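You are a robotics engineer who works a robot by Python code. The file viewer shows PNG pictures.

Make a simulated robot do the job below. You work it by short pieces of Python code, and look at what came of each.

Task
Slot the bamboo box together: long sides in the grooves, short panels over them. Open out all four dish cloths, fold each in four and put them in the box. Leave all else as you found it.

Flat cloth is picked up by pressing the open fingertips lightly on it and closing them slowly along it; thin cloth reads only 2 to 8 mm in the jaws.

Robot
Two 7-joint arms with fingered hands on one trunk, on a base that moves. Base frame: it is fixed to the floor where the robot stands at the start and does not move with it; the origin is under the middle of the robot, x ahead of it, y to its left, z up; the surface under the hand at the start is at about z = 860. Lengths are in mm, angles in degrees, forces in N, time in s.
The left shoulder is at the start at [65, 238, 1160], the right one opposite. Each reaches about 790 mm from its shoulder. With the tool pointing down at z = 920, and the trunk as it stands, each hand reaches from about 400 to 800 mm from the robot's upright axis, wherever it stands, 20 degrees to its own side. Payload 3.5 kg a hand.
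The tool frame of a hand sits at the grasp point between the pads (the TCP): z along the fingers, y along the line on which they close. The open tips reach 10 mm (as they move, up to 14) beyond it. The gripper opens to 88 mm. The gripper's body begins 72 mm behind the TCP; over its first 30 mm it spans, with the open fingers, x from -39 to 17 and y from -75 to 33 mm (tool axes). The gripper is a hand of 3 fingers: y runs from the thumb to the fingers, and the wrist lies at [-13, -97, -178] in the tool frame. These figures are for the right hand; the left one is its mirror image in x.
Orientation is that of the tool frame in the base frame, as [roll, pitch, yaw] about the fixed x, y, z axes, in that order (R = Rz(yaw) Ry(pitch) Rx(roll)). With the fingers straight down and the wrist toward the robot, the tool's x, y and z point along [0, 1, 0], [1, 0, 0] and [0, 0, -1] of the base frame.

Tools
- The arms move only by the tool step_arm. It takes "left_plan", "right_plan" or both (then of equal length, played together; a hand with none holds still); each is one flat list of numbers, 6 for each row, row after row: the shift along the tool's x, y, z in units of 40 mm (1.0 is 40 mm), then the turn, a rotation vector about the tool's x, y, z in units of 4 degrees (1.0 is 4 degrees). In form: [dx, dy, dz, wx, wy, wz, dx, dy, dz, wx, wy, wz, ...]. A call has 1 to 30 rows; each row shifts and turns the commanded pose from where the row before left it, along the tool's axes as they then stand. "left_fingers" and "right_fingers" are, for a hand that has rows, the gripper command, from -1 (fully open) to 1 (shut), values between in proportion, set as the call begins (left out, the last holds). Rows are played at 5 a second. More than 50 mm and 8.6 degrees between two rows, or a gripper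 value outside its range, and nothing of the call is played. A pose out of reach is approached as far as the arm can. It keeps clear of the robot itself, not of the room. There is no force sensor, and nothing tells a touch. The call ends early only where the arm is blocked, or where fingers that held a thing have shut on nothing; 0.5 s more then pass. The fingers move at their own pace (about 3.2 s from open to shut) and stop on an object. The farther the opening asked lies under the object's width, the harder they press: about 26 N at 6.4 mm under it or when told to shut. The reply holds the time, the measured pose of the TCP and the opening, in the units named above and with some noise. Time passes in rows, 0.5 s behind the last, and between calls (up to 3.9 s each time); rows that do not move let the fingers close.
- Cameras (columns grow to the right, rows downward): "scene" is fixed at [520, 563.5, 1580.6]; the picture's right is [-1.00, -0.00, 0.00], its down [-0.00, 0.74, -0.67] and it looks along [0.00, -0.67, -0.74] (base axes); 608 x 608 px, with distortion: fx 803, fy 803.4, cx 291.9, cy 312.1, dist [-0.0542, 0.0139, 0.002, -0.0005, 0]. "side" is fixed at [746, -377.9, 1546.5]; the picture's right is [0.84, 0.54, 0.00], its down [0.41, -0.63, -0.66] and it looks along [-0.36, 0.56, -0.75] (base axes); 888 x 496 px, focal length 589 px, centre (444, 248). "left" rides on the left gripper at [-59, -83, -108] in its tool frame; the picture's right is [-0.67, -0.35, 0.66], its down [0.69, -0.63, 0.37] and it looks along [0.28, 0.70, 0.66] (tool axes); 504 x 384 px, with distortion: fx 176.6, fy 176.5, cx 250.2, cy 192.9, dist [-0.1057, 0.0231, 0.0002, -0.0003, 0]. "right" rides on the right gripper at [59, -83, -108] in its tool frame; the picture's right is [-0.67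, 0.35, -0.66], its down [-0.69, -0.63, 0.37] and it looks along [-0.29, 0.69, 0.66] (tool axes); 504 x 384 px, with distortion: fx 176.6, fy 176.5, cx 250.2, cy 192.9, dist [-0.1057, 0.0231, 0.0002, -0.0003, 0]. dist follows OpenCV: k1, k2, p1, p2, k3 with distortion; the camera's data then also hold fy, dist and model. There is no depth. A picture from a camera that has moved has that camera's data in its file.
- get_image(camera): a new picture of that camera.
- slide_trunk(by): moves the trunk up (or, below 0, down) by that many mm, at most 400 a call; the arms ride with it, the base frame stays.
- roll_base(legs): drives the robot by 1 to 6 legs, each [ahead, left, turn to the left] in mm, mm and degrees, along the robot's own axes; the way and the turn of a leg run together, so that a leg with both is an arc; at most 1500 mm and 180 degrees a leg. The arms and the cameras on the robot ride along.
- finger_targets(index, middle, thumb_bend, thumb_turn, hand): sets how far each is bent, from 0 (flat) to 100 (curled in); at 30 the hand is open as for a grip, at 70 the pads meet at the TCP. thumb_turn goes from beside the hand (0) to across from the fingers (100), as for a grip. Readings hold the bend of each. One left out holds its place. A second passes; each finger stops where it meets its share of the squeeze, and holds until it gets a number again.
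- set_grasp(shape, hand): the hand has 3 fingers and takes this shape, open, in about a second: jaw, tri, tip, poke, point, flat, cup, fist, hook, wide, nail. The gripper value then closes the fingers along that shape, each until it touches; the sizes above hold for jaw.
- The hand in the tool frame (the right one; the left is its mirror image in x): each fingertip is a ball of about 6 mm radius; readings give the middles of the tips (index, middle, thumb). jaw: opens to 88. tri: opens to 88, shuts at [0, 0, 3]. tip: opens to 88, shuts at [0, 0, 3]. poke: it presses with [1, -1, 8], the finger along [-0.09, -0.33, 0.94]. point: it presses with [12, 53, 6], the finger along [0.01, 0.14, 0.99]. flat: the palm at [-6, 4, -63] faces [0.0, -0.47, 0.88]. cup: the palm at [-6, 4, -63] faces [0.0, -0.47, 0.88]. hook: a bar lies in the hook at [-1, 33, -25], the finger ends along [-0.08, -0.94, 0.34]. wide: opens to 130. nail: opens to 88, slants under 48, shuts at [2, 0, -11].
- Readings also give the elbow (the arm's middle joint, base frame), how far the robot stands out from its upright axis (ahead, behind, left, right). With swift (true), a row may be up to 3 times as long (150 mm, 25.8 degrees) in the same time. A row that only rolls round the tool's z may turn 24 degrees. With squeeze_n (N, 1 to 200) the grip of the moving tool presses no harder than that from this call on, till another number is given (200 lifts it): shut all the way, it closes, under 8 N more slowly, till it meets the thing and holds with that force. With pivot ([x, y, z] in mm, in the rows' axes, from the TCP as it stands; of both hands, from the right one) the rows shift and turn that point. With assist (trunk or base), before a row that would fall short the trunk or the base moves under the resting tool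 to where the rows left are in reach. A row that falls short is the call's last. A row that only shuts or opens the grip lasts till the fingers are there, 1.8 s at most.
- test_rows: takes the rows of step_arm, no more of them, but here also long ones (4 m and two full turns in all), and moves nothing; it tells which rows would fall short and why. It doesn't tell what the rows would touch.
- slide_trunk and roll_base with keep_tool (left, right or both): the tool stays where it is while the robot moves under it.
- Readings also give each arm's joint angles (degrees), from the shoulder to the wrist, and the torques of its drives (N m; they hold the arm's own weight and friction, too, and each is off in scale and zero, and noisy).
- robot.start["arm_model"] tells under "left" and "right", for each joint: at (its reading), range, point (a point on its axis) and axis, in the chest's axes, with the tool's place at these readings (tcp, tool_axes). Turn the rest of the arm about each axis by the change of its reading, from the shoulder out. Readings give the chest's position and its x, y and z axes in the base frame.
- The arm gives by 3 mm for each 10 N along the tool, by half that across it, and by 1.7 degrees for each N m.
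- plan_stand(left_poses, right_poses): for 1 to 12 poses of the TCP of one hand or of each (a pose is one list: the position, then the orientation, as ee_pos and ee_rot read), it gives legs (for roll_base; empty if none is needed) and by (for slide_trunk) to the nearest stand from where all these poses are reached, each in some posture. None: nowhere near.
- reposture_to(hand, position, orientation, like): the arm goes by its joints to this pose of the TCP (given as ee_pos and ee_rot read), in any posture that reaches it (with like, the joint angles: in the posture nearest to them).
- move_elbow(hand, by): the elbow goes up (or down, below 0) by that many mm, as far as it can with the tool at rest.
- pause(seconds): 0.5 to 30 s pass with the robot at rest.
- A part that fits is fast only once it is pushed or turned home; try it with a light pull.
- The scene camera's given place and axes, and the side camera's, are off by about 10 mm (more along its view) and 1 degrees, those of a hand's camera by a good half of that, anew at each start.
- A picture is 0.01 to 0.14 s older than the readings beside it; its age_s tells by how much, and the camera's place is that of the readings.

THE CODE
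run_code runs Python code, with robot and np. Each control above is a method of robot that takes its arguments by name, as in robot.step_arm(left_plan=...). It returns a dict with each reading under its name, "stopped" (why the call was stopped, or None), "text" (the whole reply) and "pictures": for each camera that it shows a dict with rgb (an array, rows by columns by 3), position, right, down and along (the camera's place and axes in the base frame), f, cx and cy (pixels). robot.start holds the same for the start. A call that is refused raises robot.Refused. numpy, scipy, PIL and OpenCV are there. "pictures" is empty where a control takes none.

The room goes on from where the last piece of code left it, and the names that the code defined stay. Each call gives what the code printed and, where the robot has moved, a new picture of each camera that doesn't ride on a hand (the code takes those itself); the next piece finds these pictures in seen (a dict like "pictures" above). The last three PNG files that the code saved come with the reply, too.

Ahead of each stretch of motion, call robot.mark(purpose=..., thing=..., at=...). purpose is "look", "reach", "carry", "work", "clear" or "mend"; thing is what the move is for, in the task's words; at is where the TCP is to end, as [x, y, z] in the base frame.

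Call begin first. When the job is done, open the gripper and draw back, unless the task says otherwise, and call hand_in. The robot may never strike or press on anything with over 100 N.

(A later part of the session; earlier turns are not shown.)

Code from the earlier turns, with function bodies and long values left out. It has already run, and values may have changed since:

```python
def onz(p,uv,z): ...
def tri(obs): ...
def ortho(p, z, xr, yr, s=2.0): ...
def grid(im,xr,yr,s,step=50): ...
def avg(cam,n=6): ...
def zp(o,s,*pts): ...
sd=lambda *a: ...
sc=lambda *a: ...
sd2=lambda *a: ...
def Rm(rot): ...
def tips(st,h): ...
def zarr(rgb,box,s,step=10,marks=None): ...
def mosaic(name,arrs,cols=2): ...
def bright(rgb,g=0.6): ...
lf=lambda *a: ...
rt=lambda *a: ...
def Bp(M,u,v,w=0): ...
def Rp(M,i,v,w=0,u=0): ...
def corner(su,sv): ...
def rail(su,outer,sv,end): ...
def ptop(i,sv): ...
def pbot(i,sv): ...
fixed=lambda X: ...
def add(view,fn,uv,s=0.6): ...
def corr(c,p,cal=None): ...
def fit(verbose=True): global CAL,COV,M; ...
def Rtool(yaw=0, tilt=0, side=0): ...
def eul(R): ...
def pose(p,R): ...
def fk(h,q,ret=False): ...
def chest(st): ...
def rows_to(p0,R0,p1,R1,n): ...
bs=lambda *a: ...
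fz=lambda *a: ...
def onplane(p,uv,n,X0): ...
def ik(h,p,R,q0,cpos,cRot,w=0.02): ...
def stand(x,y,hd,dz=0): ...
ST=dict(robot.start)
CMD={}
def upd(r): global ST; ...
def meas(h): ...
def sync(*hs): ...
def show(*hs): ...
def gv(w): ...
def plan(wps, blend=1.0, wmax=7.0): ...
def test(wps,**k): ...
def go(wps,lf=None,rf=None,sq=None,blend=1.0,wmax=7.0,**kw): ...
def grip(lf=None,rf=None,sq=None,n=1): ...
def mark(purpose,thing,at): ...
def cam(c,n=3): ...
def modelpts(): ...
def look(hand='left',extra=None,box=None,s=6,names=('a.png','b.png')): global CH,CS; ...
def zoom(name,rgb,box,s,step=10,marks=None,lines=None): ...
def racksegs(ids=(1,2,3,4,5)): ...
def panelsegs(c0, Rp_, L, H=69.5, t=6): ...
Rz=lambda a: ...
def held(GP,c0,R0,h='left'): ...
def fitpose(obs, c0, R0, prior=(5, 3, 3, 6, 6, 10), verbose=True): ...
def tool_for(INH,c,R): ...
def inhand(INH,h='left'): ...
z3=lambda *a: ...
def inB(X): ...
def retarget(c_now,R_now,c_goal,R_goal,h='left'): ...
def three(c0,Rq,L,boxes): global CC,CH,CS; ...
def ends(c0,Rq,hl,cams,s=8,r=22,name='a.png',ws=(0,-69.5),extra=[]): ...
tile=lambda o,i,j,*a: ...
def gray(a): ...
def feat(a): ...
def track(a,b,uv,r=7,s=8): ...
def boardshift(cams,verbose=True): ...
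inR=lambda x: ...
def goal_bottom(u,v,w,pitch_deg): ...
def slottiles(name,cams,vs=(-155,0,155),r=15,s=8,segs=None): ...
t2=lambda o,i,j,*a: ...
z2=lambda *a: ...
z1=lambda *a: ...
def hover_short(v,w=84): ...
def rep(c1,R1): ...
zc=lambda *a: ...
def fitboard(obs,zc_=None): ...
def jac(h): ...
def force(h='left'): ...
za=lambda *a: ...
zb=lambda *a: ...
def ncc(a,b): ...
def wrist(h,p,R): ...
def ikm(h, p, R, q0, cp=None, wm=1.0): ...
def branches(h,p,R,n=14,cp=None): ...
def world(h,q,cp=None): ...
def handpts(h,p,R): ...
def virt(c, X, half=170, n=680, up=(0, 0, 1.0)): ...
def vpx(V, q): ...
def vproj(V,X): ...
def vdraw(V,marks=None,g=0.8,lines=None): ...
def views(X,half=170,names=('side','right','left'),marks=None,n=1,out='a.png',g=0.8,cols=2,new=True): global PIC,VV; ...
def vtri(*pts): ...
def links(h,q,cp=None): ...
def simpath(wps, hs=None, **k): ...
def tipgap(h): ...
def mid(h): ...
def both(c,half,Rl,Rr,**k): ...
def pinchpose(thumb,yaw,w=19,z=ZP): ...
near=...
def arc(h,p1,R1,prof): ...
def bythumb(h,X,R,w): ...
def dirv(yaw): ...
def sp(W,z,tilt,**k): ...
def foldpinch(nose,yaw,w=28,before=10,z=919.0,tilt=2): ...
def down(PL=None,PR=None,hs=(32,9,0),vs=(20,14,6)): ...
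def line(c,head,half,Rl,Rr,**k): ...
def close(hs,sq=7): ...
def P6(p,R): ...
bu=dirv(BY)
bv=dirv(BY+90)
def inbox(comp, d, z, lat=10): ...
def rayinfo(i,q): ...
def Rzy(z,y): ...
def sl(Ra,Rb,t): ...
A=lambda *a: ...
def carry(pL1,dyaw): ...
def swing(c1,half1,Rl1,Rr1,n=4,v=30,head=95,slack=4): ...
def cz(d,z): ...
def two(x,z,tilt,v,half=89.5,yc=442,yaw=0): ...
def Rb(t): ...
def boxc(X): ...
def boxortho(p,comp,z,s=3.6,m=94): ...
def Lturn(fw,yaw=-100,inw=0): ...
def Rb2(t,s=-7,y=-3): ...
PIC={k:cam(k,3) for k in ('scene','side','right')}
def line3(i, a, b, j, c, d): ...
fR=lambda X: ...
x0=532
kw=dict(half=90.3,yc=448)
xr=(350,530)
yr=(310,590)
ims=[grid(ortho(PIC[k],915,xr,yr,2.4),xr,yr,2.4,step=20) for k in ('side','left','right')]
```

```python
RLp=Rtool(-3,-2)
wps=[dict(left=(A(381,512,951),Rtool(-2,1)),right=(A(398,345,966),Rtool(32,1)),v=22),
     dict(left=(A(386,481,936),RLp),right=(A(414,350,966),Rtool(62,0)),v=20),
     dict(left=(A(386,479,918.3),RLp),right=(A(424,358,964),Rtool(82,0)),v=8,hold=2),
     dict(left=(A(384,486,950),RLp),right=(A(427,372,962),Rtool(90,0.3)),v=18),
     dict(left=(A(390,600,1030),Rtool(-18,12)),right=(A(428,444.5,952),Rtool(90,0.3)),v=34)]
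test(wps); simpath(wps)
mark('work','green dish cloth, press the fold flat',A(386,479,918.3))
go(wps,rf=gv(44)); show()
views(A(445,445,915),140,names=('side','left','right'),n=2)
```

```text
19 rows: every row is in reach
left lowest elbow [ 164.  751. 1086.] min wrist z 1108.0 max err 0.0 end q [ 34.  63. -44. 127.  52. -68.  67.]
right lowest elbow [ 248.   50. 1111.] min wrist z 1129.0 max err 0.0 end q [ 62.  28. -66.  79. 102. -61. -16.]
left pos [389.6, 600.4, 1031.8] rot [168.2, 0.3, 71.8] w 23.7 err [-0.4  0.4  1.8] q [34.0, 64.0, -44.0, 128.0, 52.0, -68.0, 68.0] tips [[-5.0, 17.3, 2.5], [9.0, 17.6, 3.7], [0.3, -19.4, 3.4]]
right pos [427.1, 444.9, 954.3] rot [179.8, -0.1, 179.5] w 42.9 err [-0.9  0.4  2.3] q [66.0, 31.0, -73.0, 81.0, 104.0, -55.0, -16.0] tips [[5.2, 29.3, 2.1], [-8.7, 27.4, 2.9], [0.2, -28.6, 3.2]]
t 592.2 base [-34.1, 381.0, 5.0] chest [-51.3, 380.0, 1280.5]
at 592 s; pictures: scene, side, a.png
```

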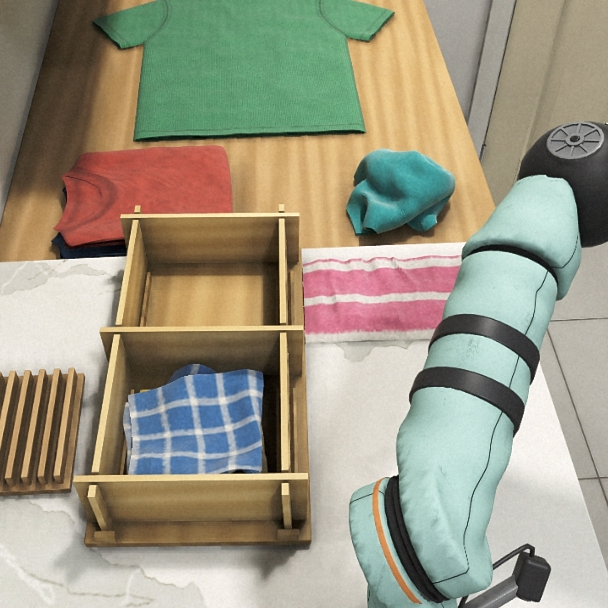

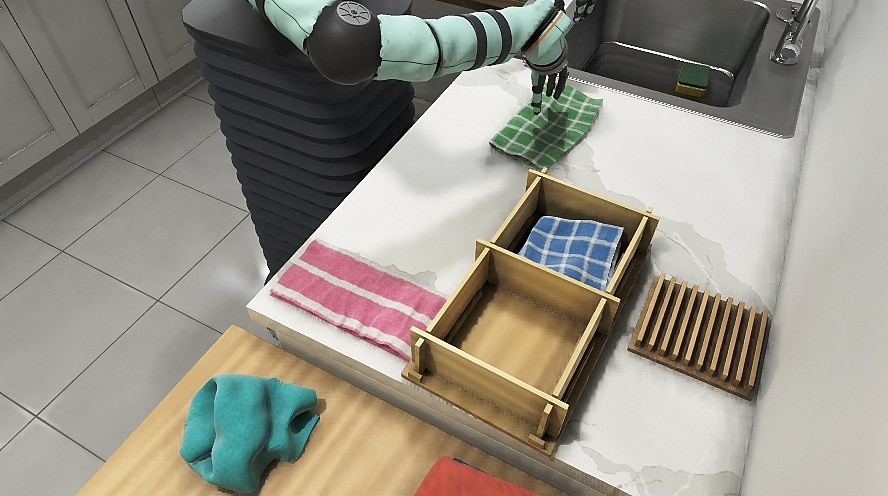

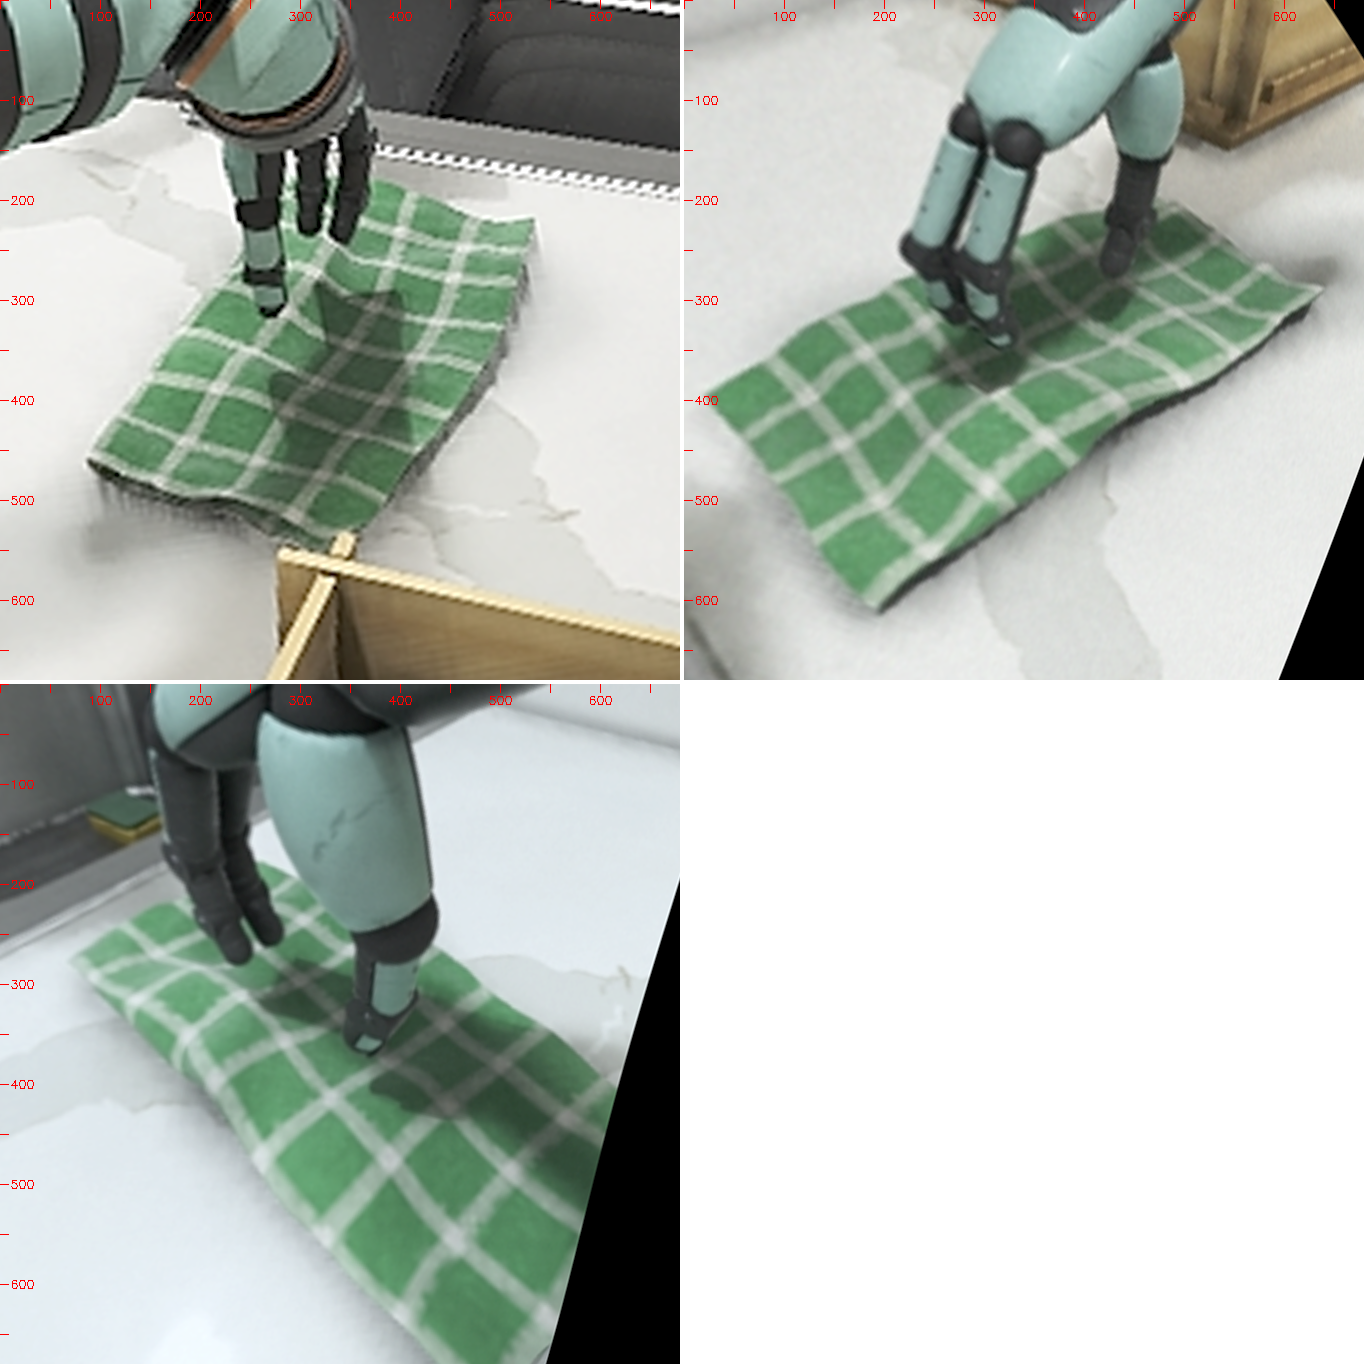

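```python
xr=(350,530); yr=(310,590)
ims=[grid(ortho(PIC[k],915,xr,yr,2.4),xr,yr,2.4,step=20) for k in ('side','left','right')]
mosaic('a.png',ims,2)
def bx(comp,d,z,t,v=20,lat=16,**k): return dict(right=(inbox(comp,d,z,lat),Rb2(t,**k)),v=v)
wn=[dict(right=(A(430,420,1090),Rtool(80,0)),v=40),dict(right=(A(440,200,1100),Rtool(25,0)),v=40),bx(-1,-62,1062,0),bx(-1,0,1033,0),bx(-1,66,1008,-8),bx(-1,103,985,-8),bx(-1,106,965,-6),bx(-1,106,948,-3)]
test(wn); simpath(wn)
wf=[dict(right=(A(430,420,1090),Rtool(80,0)),v=40),dict(right=(A(500,200,1140),Rtool(25,10)),v=40),bx(-1,214,1130,30,y=12),bx(-1,214,1058,30,y=12),bx(-1,188,1046,28),bx(-1,150,1033,26),bx(-1,78,1010,25),bx(-1,41,961,-4)]
test(wf); simpath(wf)
```

```text
34 rows: every row is in reach
right lowest elbow [ 308.   92. 1198.] min wrist z 1131.0 max err 0.0 end q [ 64.  52. -75.  48.  83. -47.  36.]
44 rows: every row is in reach
right lowest elbow [ 169.  -32. 1090.] min wrist z 1133.0 max err 0.1 end q [ 33.  42. -11.  75.  55. -84.  37.]
at 592 s; pictures: scene, side, a.png
```

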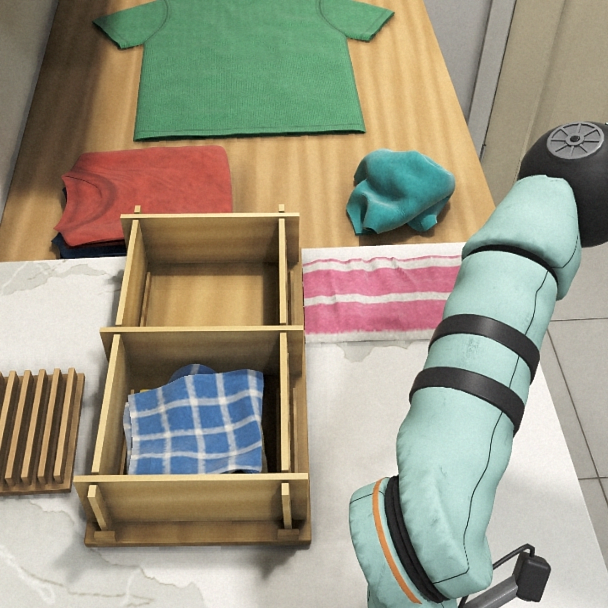

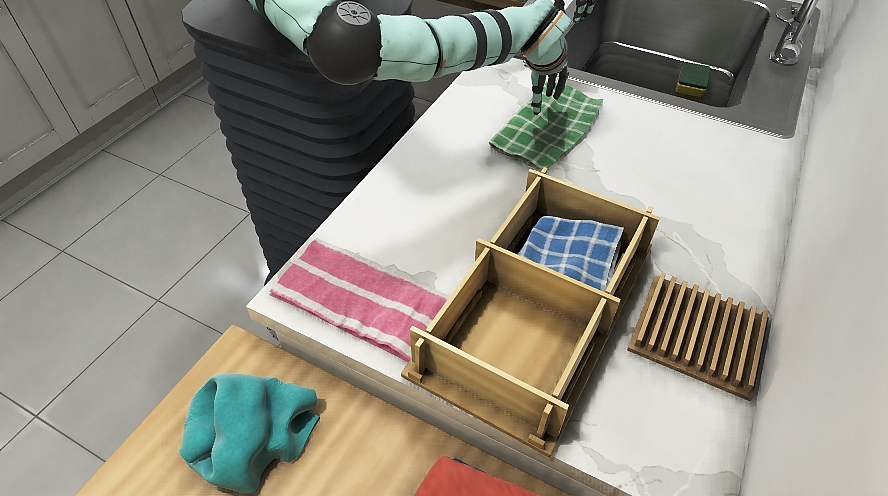

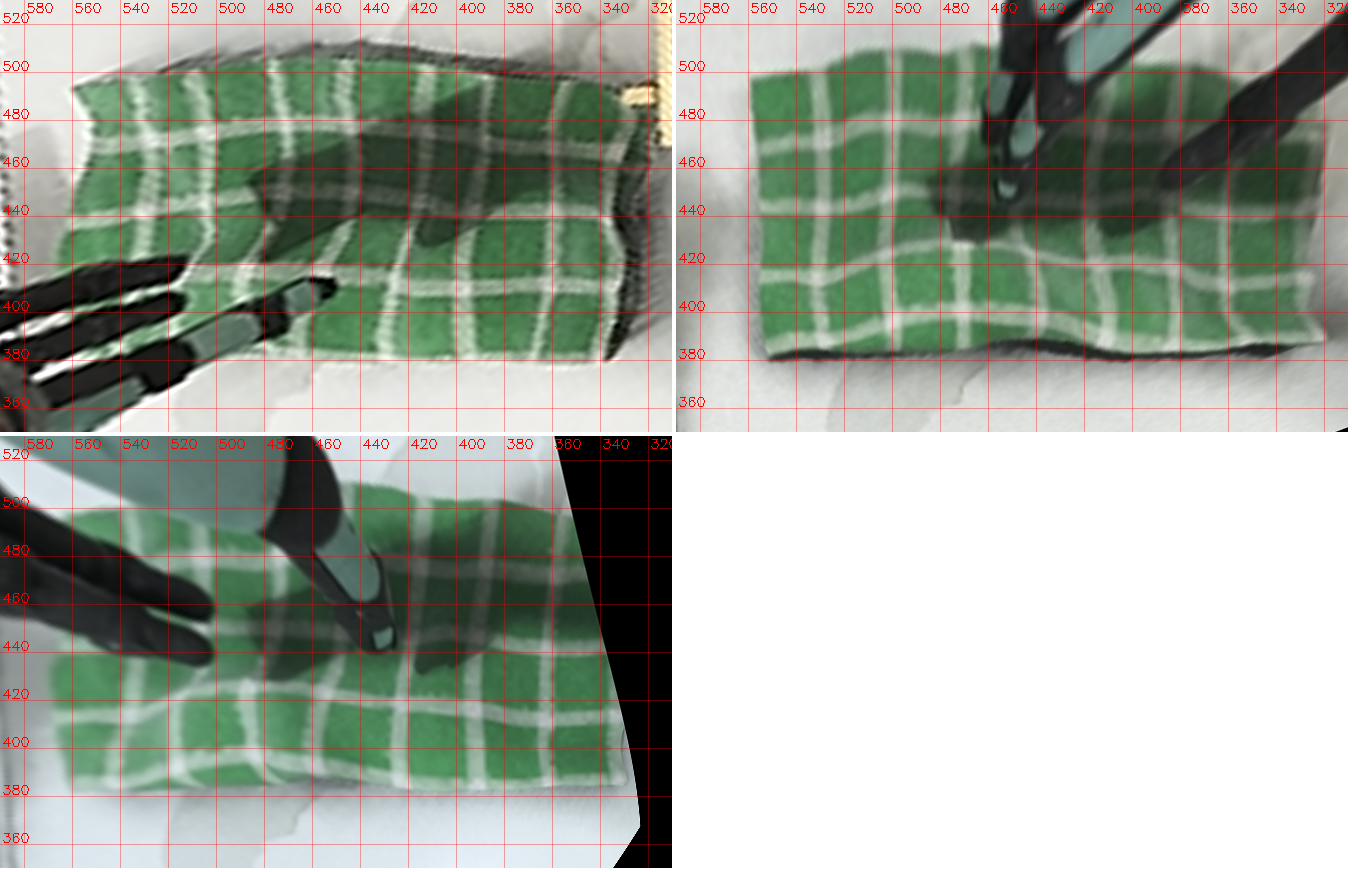

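```python
PR=(A(429,444.2,917.0),Rtool(90,0.3))
mark('reach','green dish cloth, centre line',PR[0])
go(down(None,PR,hs=(10,0),vs=(14,6))); show(); print(tips(ST,'right'))
a,b=near()
```

```text
left pos [388.9, 600.6, 1031.7] rot [168.2, 0.3, 71.9] w 23.7 err [-1.1  0.6  1.7] q [34.0, 64.0, -44.0, 128.0, 52.0, -68.0, 68.0] tips [[-5.0, 17.3, 2.5], [9.0, 17.6, 3.7], [0.3, -19.4, 3.4]]
right pos [427.4, 445.6, 920.8] rot [179.8, 0.0, 179.6] w 43.4 err [-1.1  1.4  3.8] q [63.0, 28.0, -73.0, 77.0, 103.0, -53.0, -20.0] tips [[5.2, 29.3, 2.1], [-8.7, 27.4, 2.9], [-0.4, -28.2, 1.9]]
t 593.6 base [-34.1, 381.1, 5.0] chest [-52.2, 380.3, 1280.6]
[[422.40472758 474.94274022 918.80228888]
 [436.29114402 472.94855103 917.99566152]
 [427.60316621 417.40469859 918.80157521]]
at 594 s; pictures: scene, side, a.png
```

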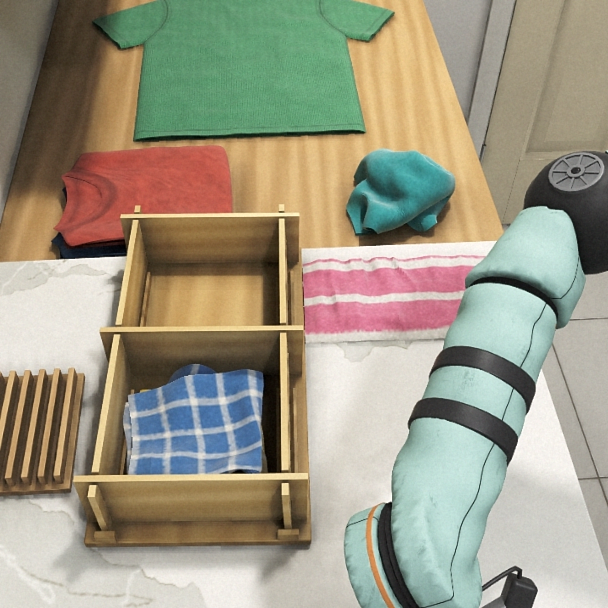

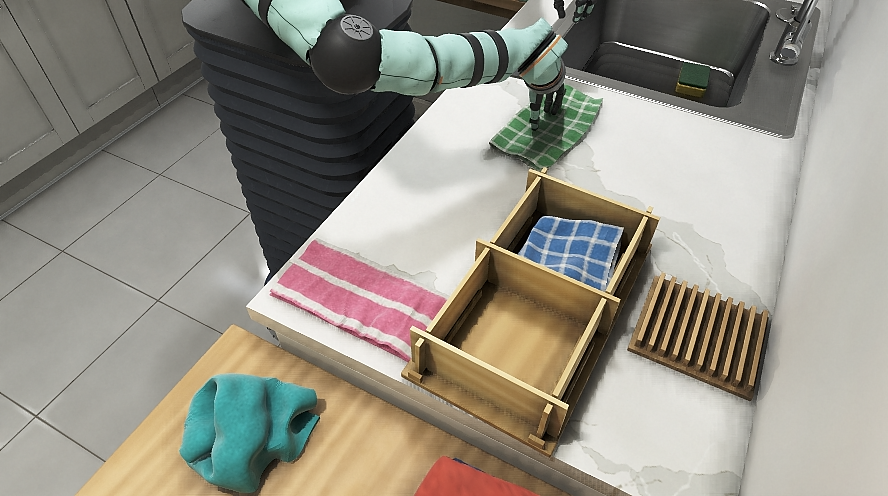

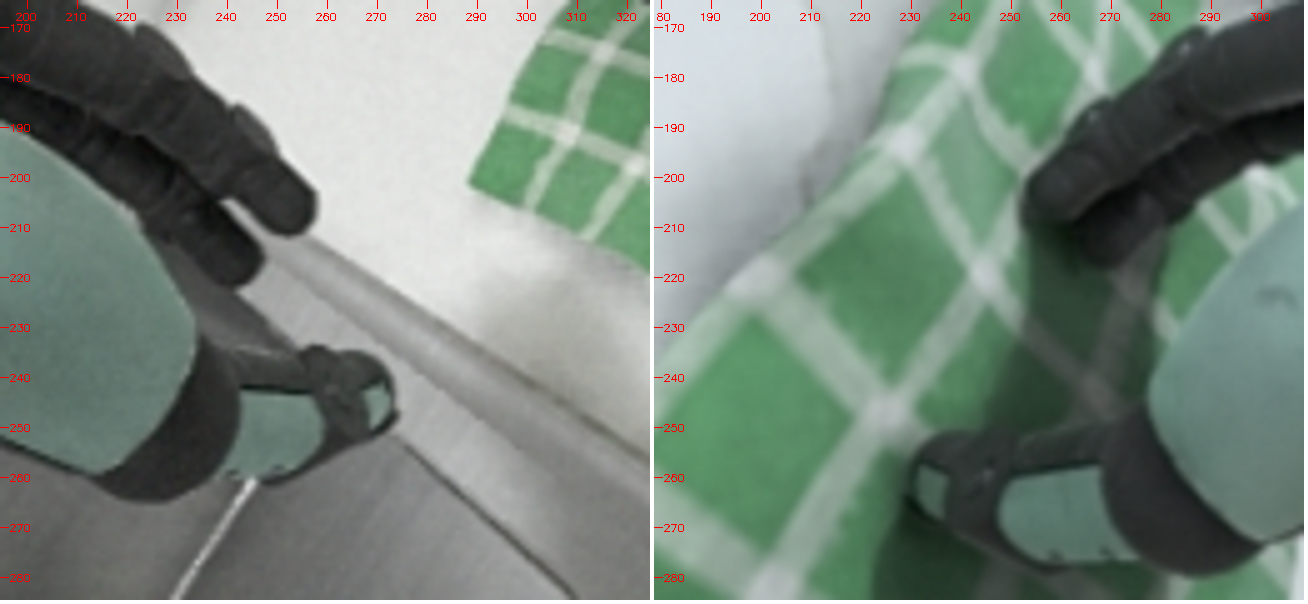

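```python
go([dict(right=(CMD['right'][0]+A(0,-0.6,-0.8),CMD['right'][1]),v=3)],rf=1,sq=7.9)
close(['right'],sq=7.9); show()
views(A(440,445,920),110,names=('side','left','right'),n=2)
```

```text
gap [15.5] 596.9
left pos [388.2, 600.9, 1031.6] rot [168.2, 0.3, 71.9] w 23.7 err [-1.8  0.9  1.6] q [34.0, 64.0, -44.0, 128.0, 52.0, -68.0, 68.0] tips [[-5.0, 17.3, 2.5], [9.0, 17.6, 3.7], [0.3, -19.4, 3.4]]
right pos [427.1, 445.8, 921.9] rot [179.8, 0.0, 179.5] w 0.0 err [-1.4  2.2  5.7] q [63.0, 28.0, -73.0, 77.0, 103.0, -53.0, -20.0] tips [[5.4, 2.3, 3.3], [-9.8, 2.9, 2.5], [-1.9, -12.9, 3.2]]
t 596.9 base [-34.1, 381.0, 5.0] chest [-53.0, 380.1, 1280.5]
at 597 s; pictures: scene, side, a.png
```

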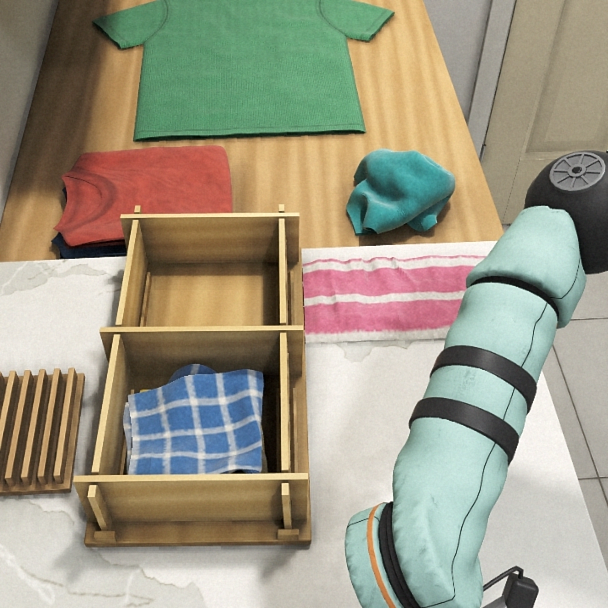

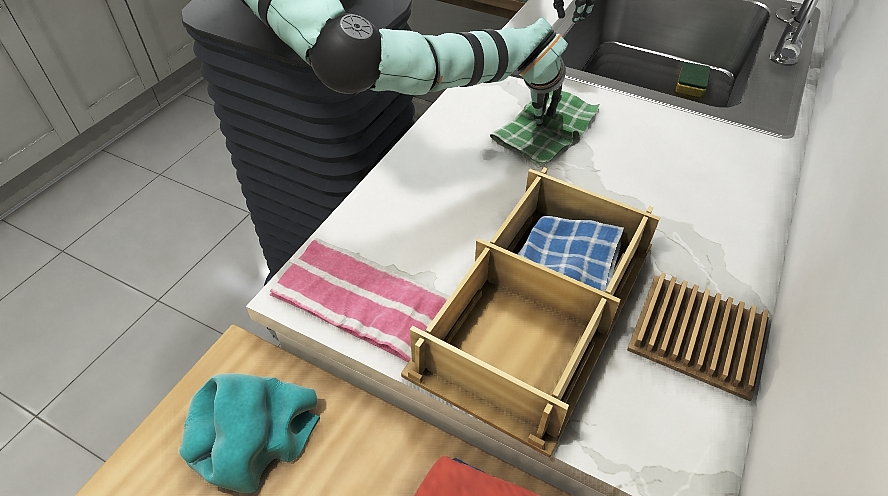

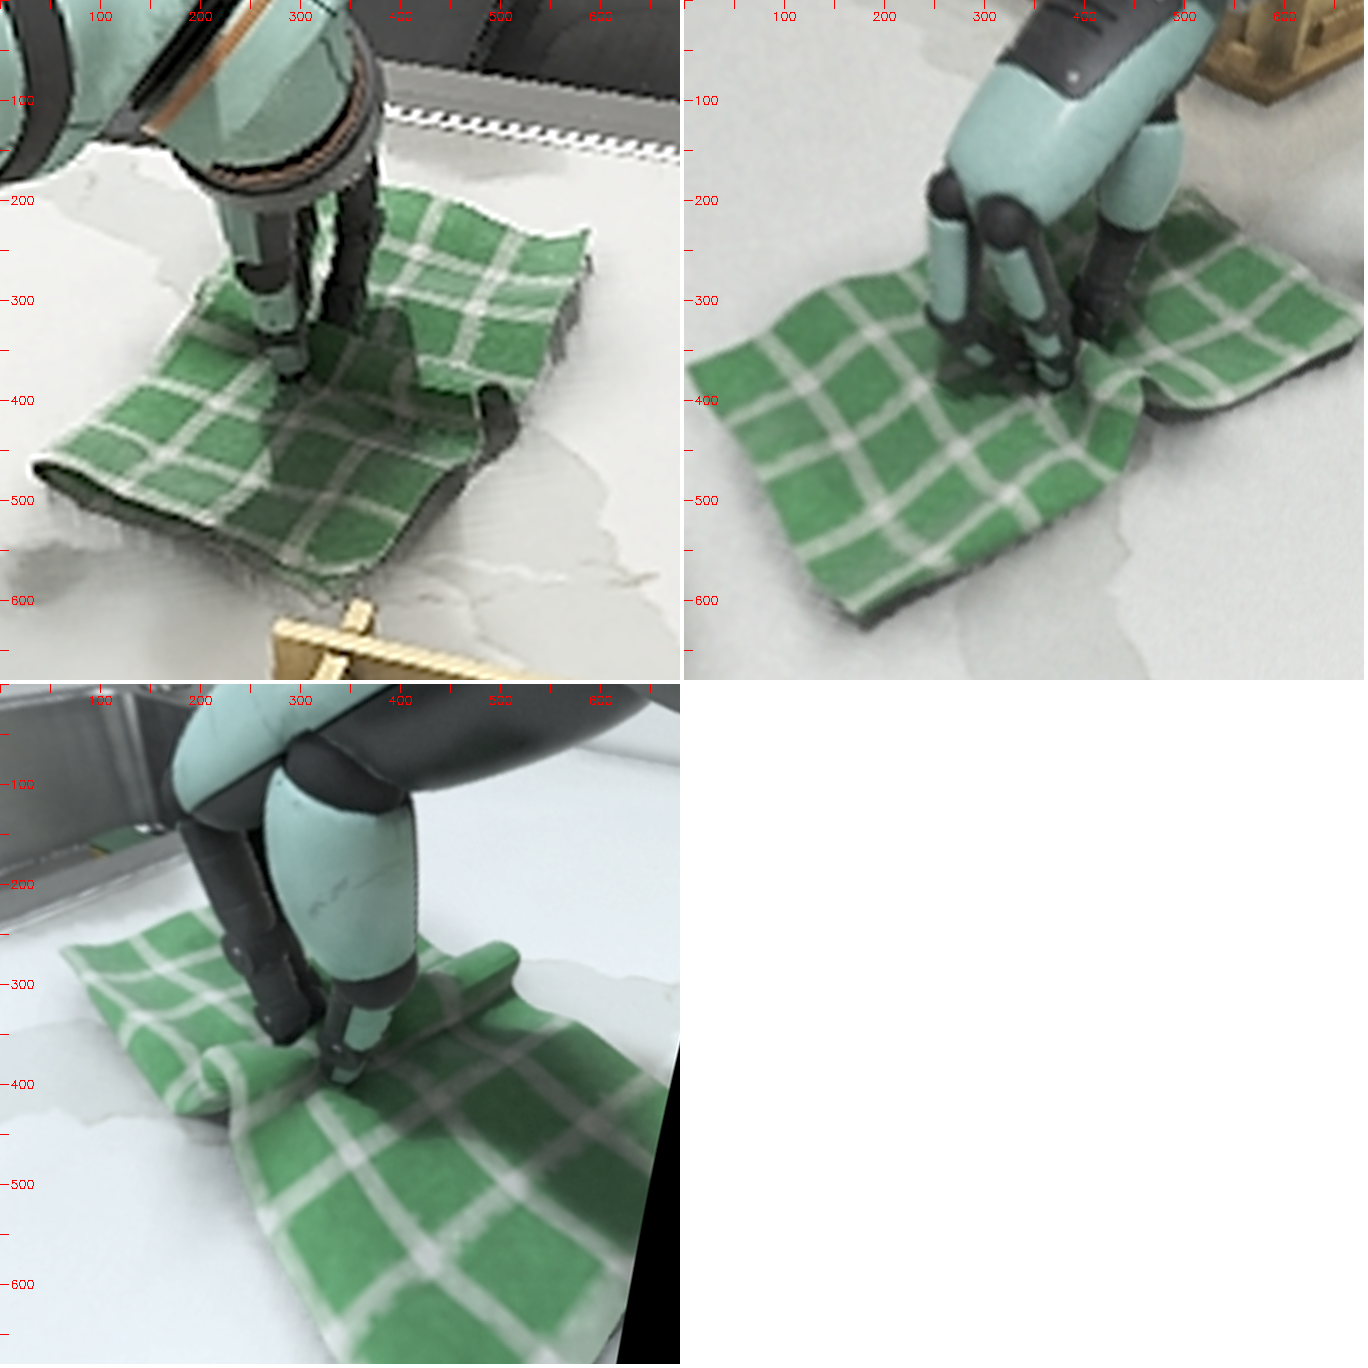

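```python
mark('work','green dish cloth, second fold',A(432,425,1080))
go([dict(right=(A(428,444,938),Rtool(90,0.3)),v=9),dict(right=(A(429,443,990),Rtool(90,0)),v=18),dict(right=(A(432,425,1080),Rtool(82,0)),v=26)],sq=10)
show(); print(tipgap('right'))
```

```text
left pos [388.7, 601.0, 1031.3] rot [168.2, 0.3, 71.9] w 23.7 err [-1.3  1.   1.3] q [34.0, 64.0, -44.0, 128.0, 52.0, -68.0, 68.0] tips [[-5.0, 17.3, 2.5], [9.0, 17.6, 3.7], [0.3, -19.4, 3.4]]
right pos [430.9, 426.0, 1082.0] rot [179.9, -0.1, 171.6] w 0.0 err [-1.1  1.   2. ] q [79.0, 42.0, -71.0, 95.0, 109.0, -60.0, 5.0] tips [[4.5, 2.5, 2.9], [-7.2, 3.0, 3.7], [-1.5, -10.9, 3.2]]
t 599.4 base [-34.1, 381.1, 5.0] chest [-51.7, 380.3, 1281.0]
13.7
at 600 s; pictures: scene, side
```

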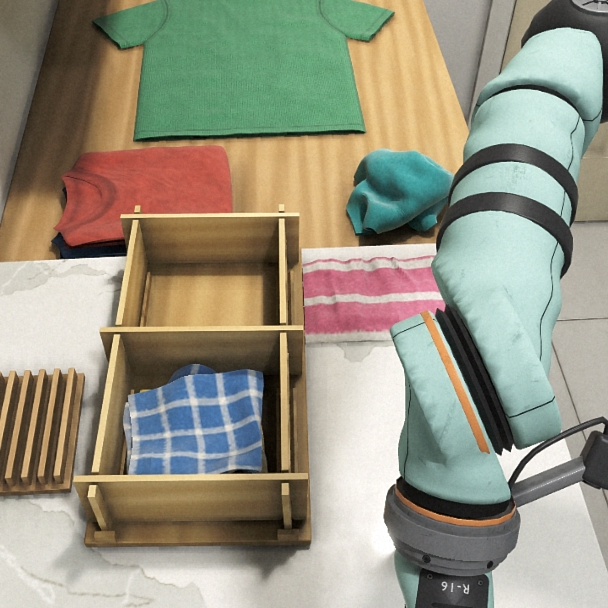

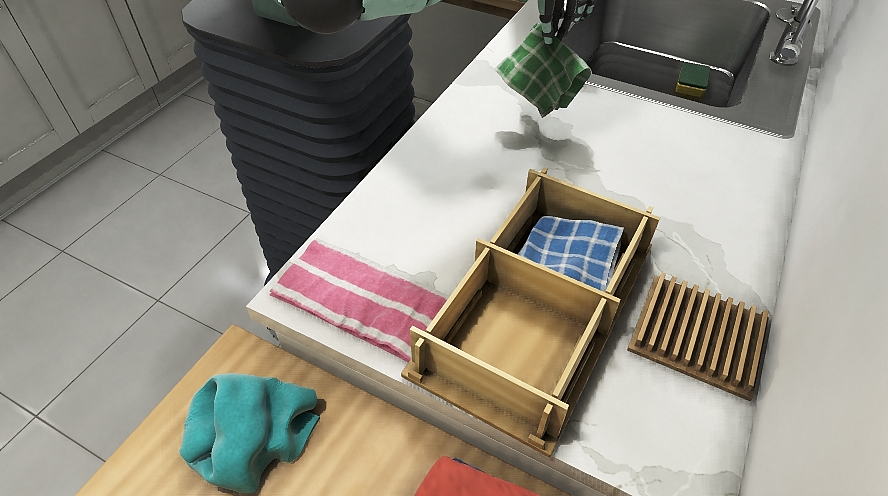

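```python
views(A(445,425,1020),110,names=('side','left','right'),n=1)
```

```text
at 600 s; pictures: a.png
```

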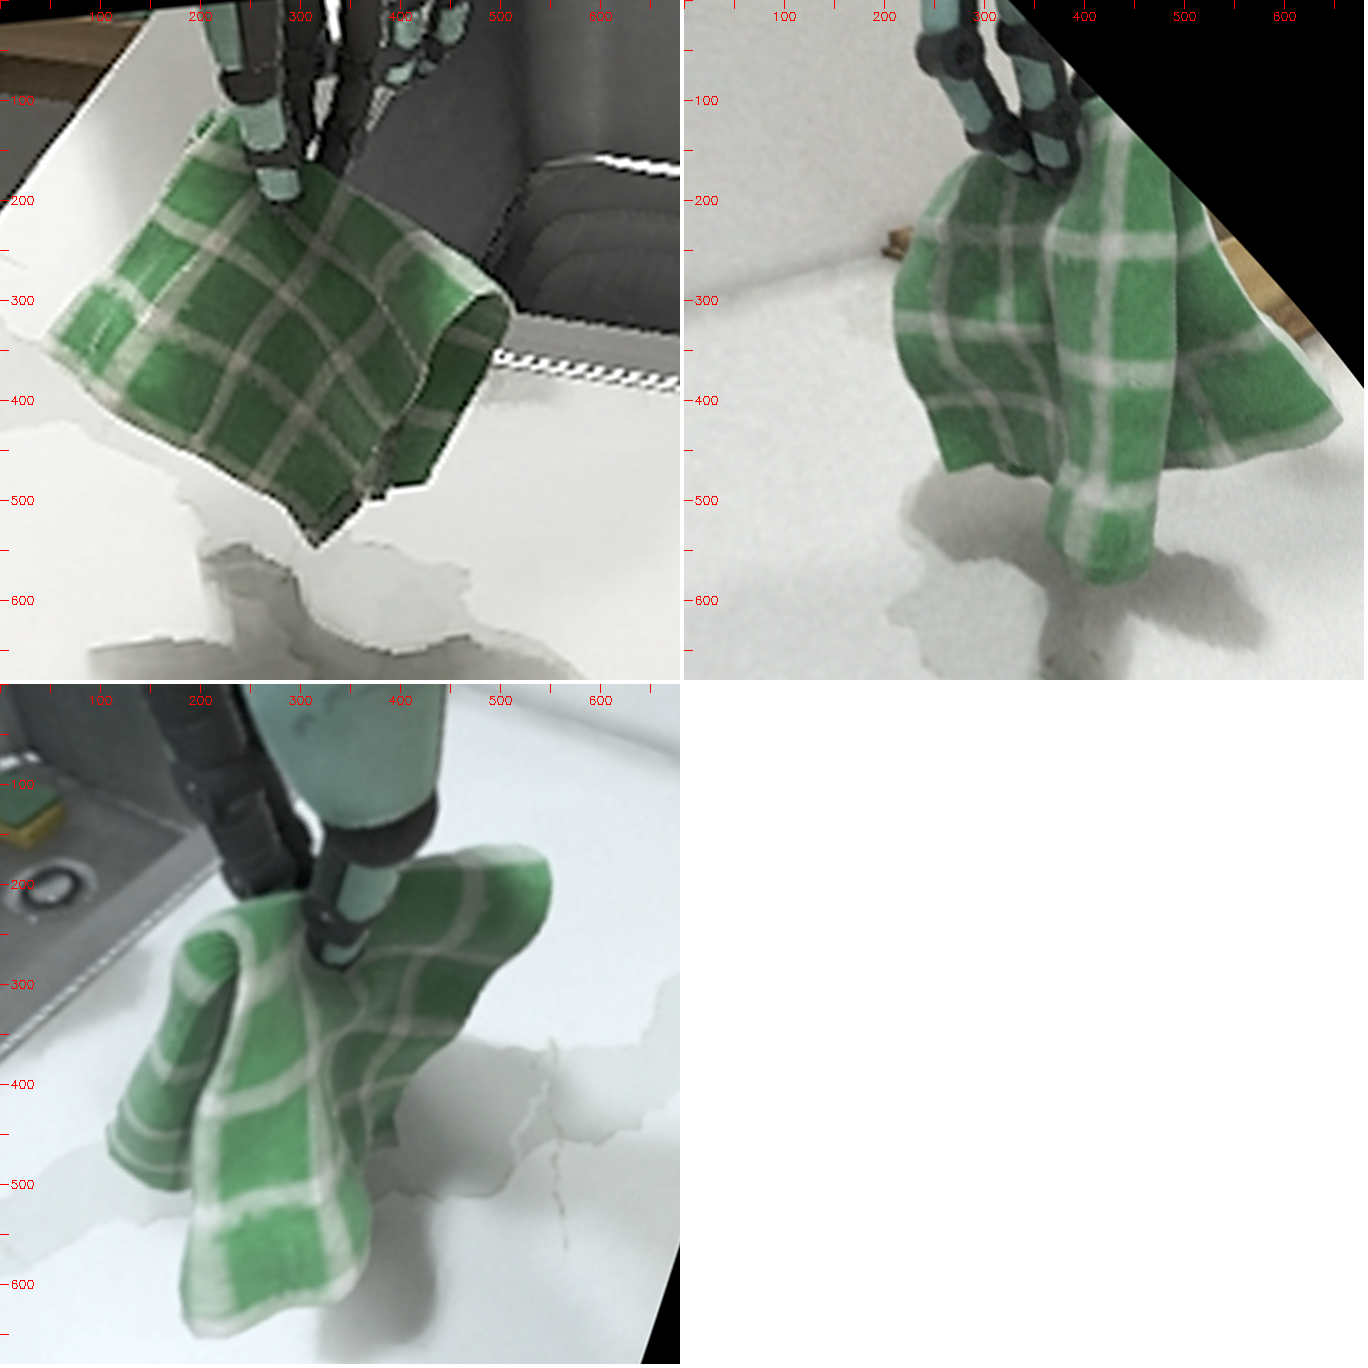

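```python
pT,RT=meas('right')
def tl(nm,*a):
    X,e=vtri(*a); print(nm,X,'tool',(RT.T@(X-pT)).round(),e)
tl('thumb fold corner',(0,(45,345)),(1,(657,420)),(2,(205,650)))
tl('thumb free corner',(0,(315,547)),(2,(395,460)))
tl('finger fold corner',(1,(430,578)),(2,(150,495)))
tl('finger free corner',(0,(430,483)),(1,(262,470)))
tl('top open end',(0,(492,295)),(2,(535,175)))
tl('top fold end',(0,(205,118)),(2,(212,245)))
```

```text
thumb fold corner [ 353.6  394.2 1016.5] tool [ 72. -43.  66.] [[-0.3, -0.2], [-2.4, 1.7], [-0.6, 0.1]]
thumb free corner [446.8 398.5 956.4] tool [-20. -25. 126.] [[0.4, -0.2], [-0.6, 0.1]]
finger fold corner [376.8 453.1 981. ] tool [ 57.  19. 101.] [[2.5, -0.3], [1.8, 0.2]]
finger free corner [472.8 437.7 962.8] tool [-40.  17. 119.] [[0.3, -0.1], [0.4, -0.1]]
top open end [ 503.7  399.2 1063.3] tool [-76. -16.  19.] [[-0.2, 0.2], [0.4, -0.2]]
top fold end [ 403.3  421.5 1097.9] tool [ 27.  -8. -16.] [[1.6, -1.7], [-4.4, 2.0]]
at 600 s; pictures: none, as the robot has not moved
```

```python
wps=[dict(right=(A(425,330,1085),Rtool(55,0,-4)),v=26,w=5),dict(right=(A(436,160,1080),Rtool(18,0,-12)),v=30,w=5),bx(-1,-68,1070,0,v=26,lat=10,s=-19,y=-2)]
test(wps); simpath(wps)
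mark('carry','green dish cloth to the box',inbox(-1,106,948,12))
go(wps); show()
```

```text
21 rows: every row is in reach
right lowest elbow [ 313.   56. 1274.] min wrist z 1242.0 max err 0.0 end q [ 65.  91. -76. 117.  68. -73.  77.]
left pos [388.9, 599.9, 1031.5] rot [168.2, 0.3, 71.9] w 23.7 err [-1.1 -0.1  1.5] q [34.0, 64.0, -44.0, 128.0, 52.0, -68.0, 68.0] tips [[-5.0, 17.3, 2.5], [9.0, 17.6, 3.7], [0.3, -19.4, 3.4]]
right pos [457.7, 3.3, 1071.4] rot [-180.0, 19.0, 90.1] w 0.0 err [-2.4  0.3  1.4] q [67.0, 92.0, -79.0, 118.0, 68.0, -73.0, 78.0] tips [[4.1, 1.9, 3.6], [-7.2, 3.0, 3.7], [-2.8, -11.3, 2.5]]
t 605.8 base [-34.1, 381.1, 5.0] chest [-52.3, 378.9, 1281.2]
at 606 s; pictures: scene, side
```

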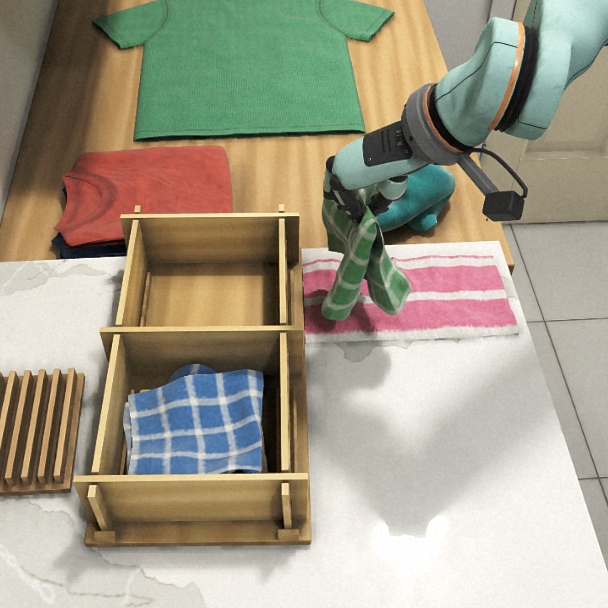

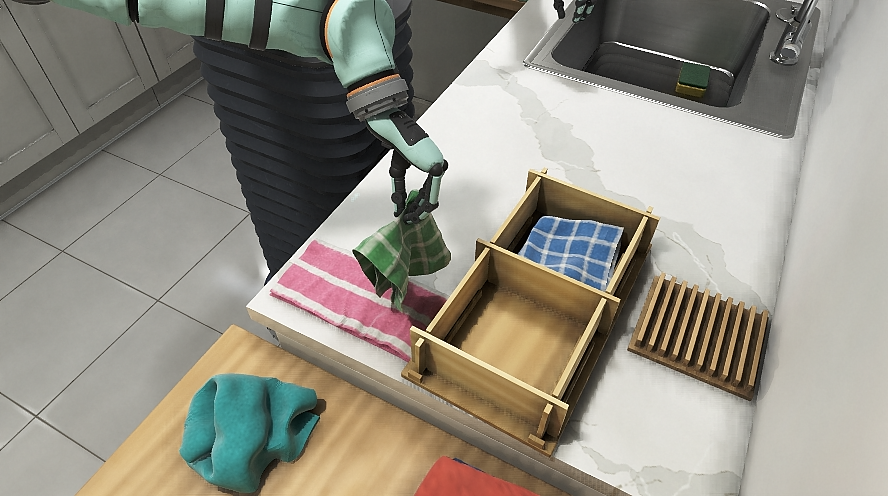

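```python
views(CMD['right'][0]+A(15,0,-60),120,names=('side','scene','right'),n=1)
```

```text
at 606 s; pictures: a.png
```

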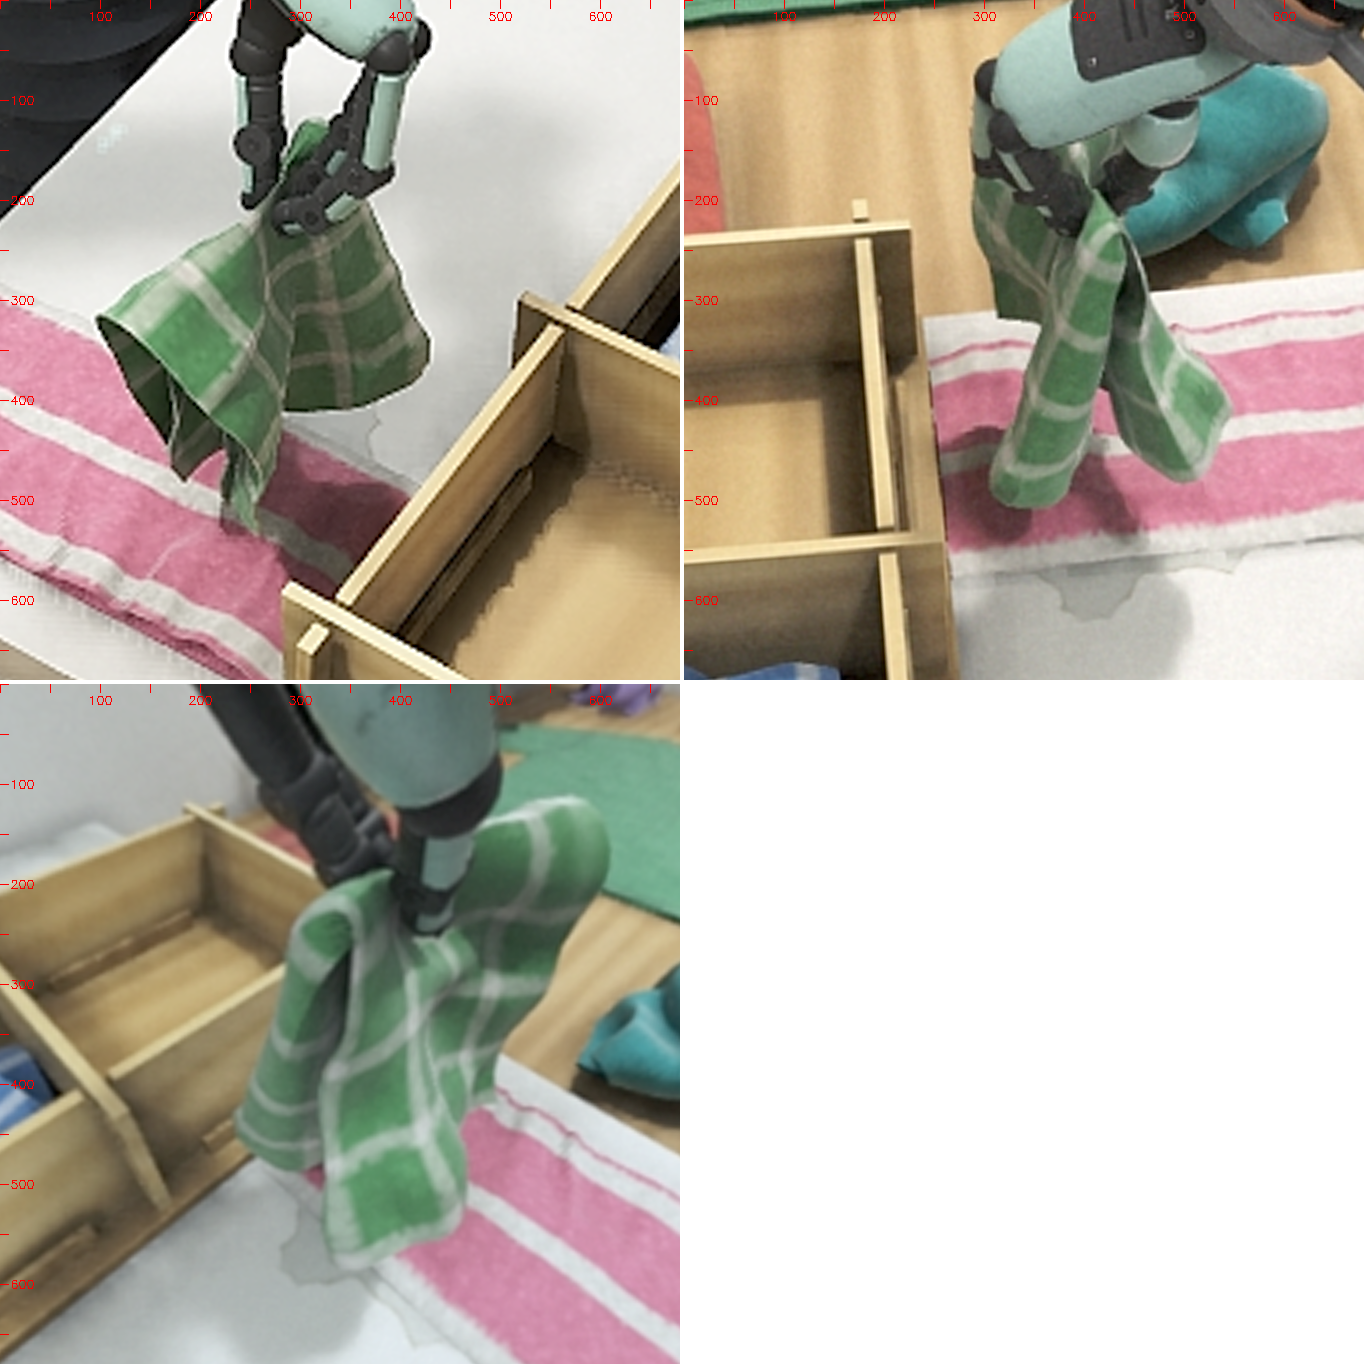

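```python
pT,RT=meas('right')
def tb(nm,*a):
    X,e=vtri(*a); q=X-inbox(-1,0,0,0); print(nm,X,'d,lat,z',round(q@bu),round(q@bv),round(X[2]),e)
print('TCP',(pT-inbox(-1,0,0,0))@bu,(pT-inbox(-1,0,0,0))@bv)
tb('finger fold corner',(0,(428,368)),(1,(335,505)),(2,(268,478)))
tb('thumb fold corner',(1,(505,478)),(2,(350,580)))
tb('finger free corner',(0,(255,535)),(1,(313,316)))
tb('thumb free corner',(0,(183,482)),(2,(495,415)))
tb('top open end',(0,(99,318)),(2,(580,112)))
tb('top fold end',(0,(310,122)),(1,(420,238)),(2,(328,232)))
```

```text
TCP -70.4221328181998 10.362010345828127
finger fold corner [480.5  41.7 961.2] d,lat,z -46 48 961 [[-5.1, -0.1], [-1.1, 3.2], [3.1, -3.5]]
thumb fold corner [420.3  50.8 985.3] d,lat,z -106 59 985 [[0.8, 0.7], [1.3, -0.2]]
finger free corner [480.9 -56.2 963.9] d,lat,z -49 -50 964 [[0.4, 0.2], [0.5, -0.2]]
thumb free corner [437.4 -49.2 955. ] d,lat,z -93 -41 955 [[-2.7, -0.3], [0.2, -2.8]]
top open end [ 446.2  -78.5 1076.5] d,lat,z -85 -71 1076 [[4.1, 0.9], [0.8, 4.7]]
top fold end [ 449.3   27.9 1081. ] d,lat,z -78 35 1081 [[3.1, 0.4], [1.9, -0.3], [0.4, 3.1]]
at 606 s; pictures: none, as the robot has not moved
```

```python
k=dict(lat=16,s=-18,y=-2)
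w1=[bx(-1,-45,1056,0,v=18,**k),bx(-1,0,1035,-2,v=18,**k),bx(-1,66,1009,-8,v=18,**k)]
w2=[bx(-1,103,985,-8,v=14,**k),bx(-1,106,965,-6,v=12,**k),bx(-1,106,948,-3,v=10,**k)]
test(w1+w2); simpath(w1+w2)
go(w1); show()
views(inbox(-1,40,980,0),120,names=('side','scene','right'),n=1)
```

```text
16 rows: every row is in reach
right lowest elbow [ 283.    5. 1227.] min wrist z 1126.0 max err 0.0 end q [ 66.  50. -80.  51.  71. -52.  47.]
left pos [388.9, 600.2, 1031.5] rot [168.2, 0.3, 71.9] w 23.7 err [-1.1  0.2  1.5] q [34.0, 64.0, -44.0, 129.0, 52.0, -68.0, 68.0] tips [[-5.0, 17.3, 2.5], [9.0, 17.6, 3.7], [0.3, -19.4, 3.4]]
right pos [591.8, 14.6, 1010.4] rot [-171.8, 17.7, 90.1] w 0.0 err [-2.   0.6  1.4] q [72.0, 64.0, -82.0, 72.0, 80.0, -67.0, 55.0] tips [[4.1, 1.9, 3.6], [-7.2, 3.0, 3.7], [-2.8, -11.3, 2.5]]
t 608.2 base [-34.1, 381.1, 5.0] chest [-51.1, 379.3, 1279.5]
at 609 s; pictures: scene, side, a.png
```

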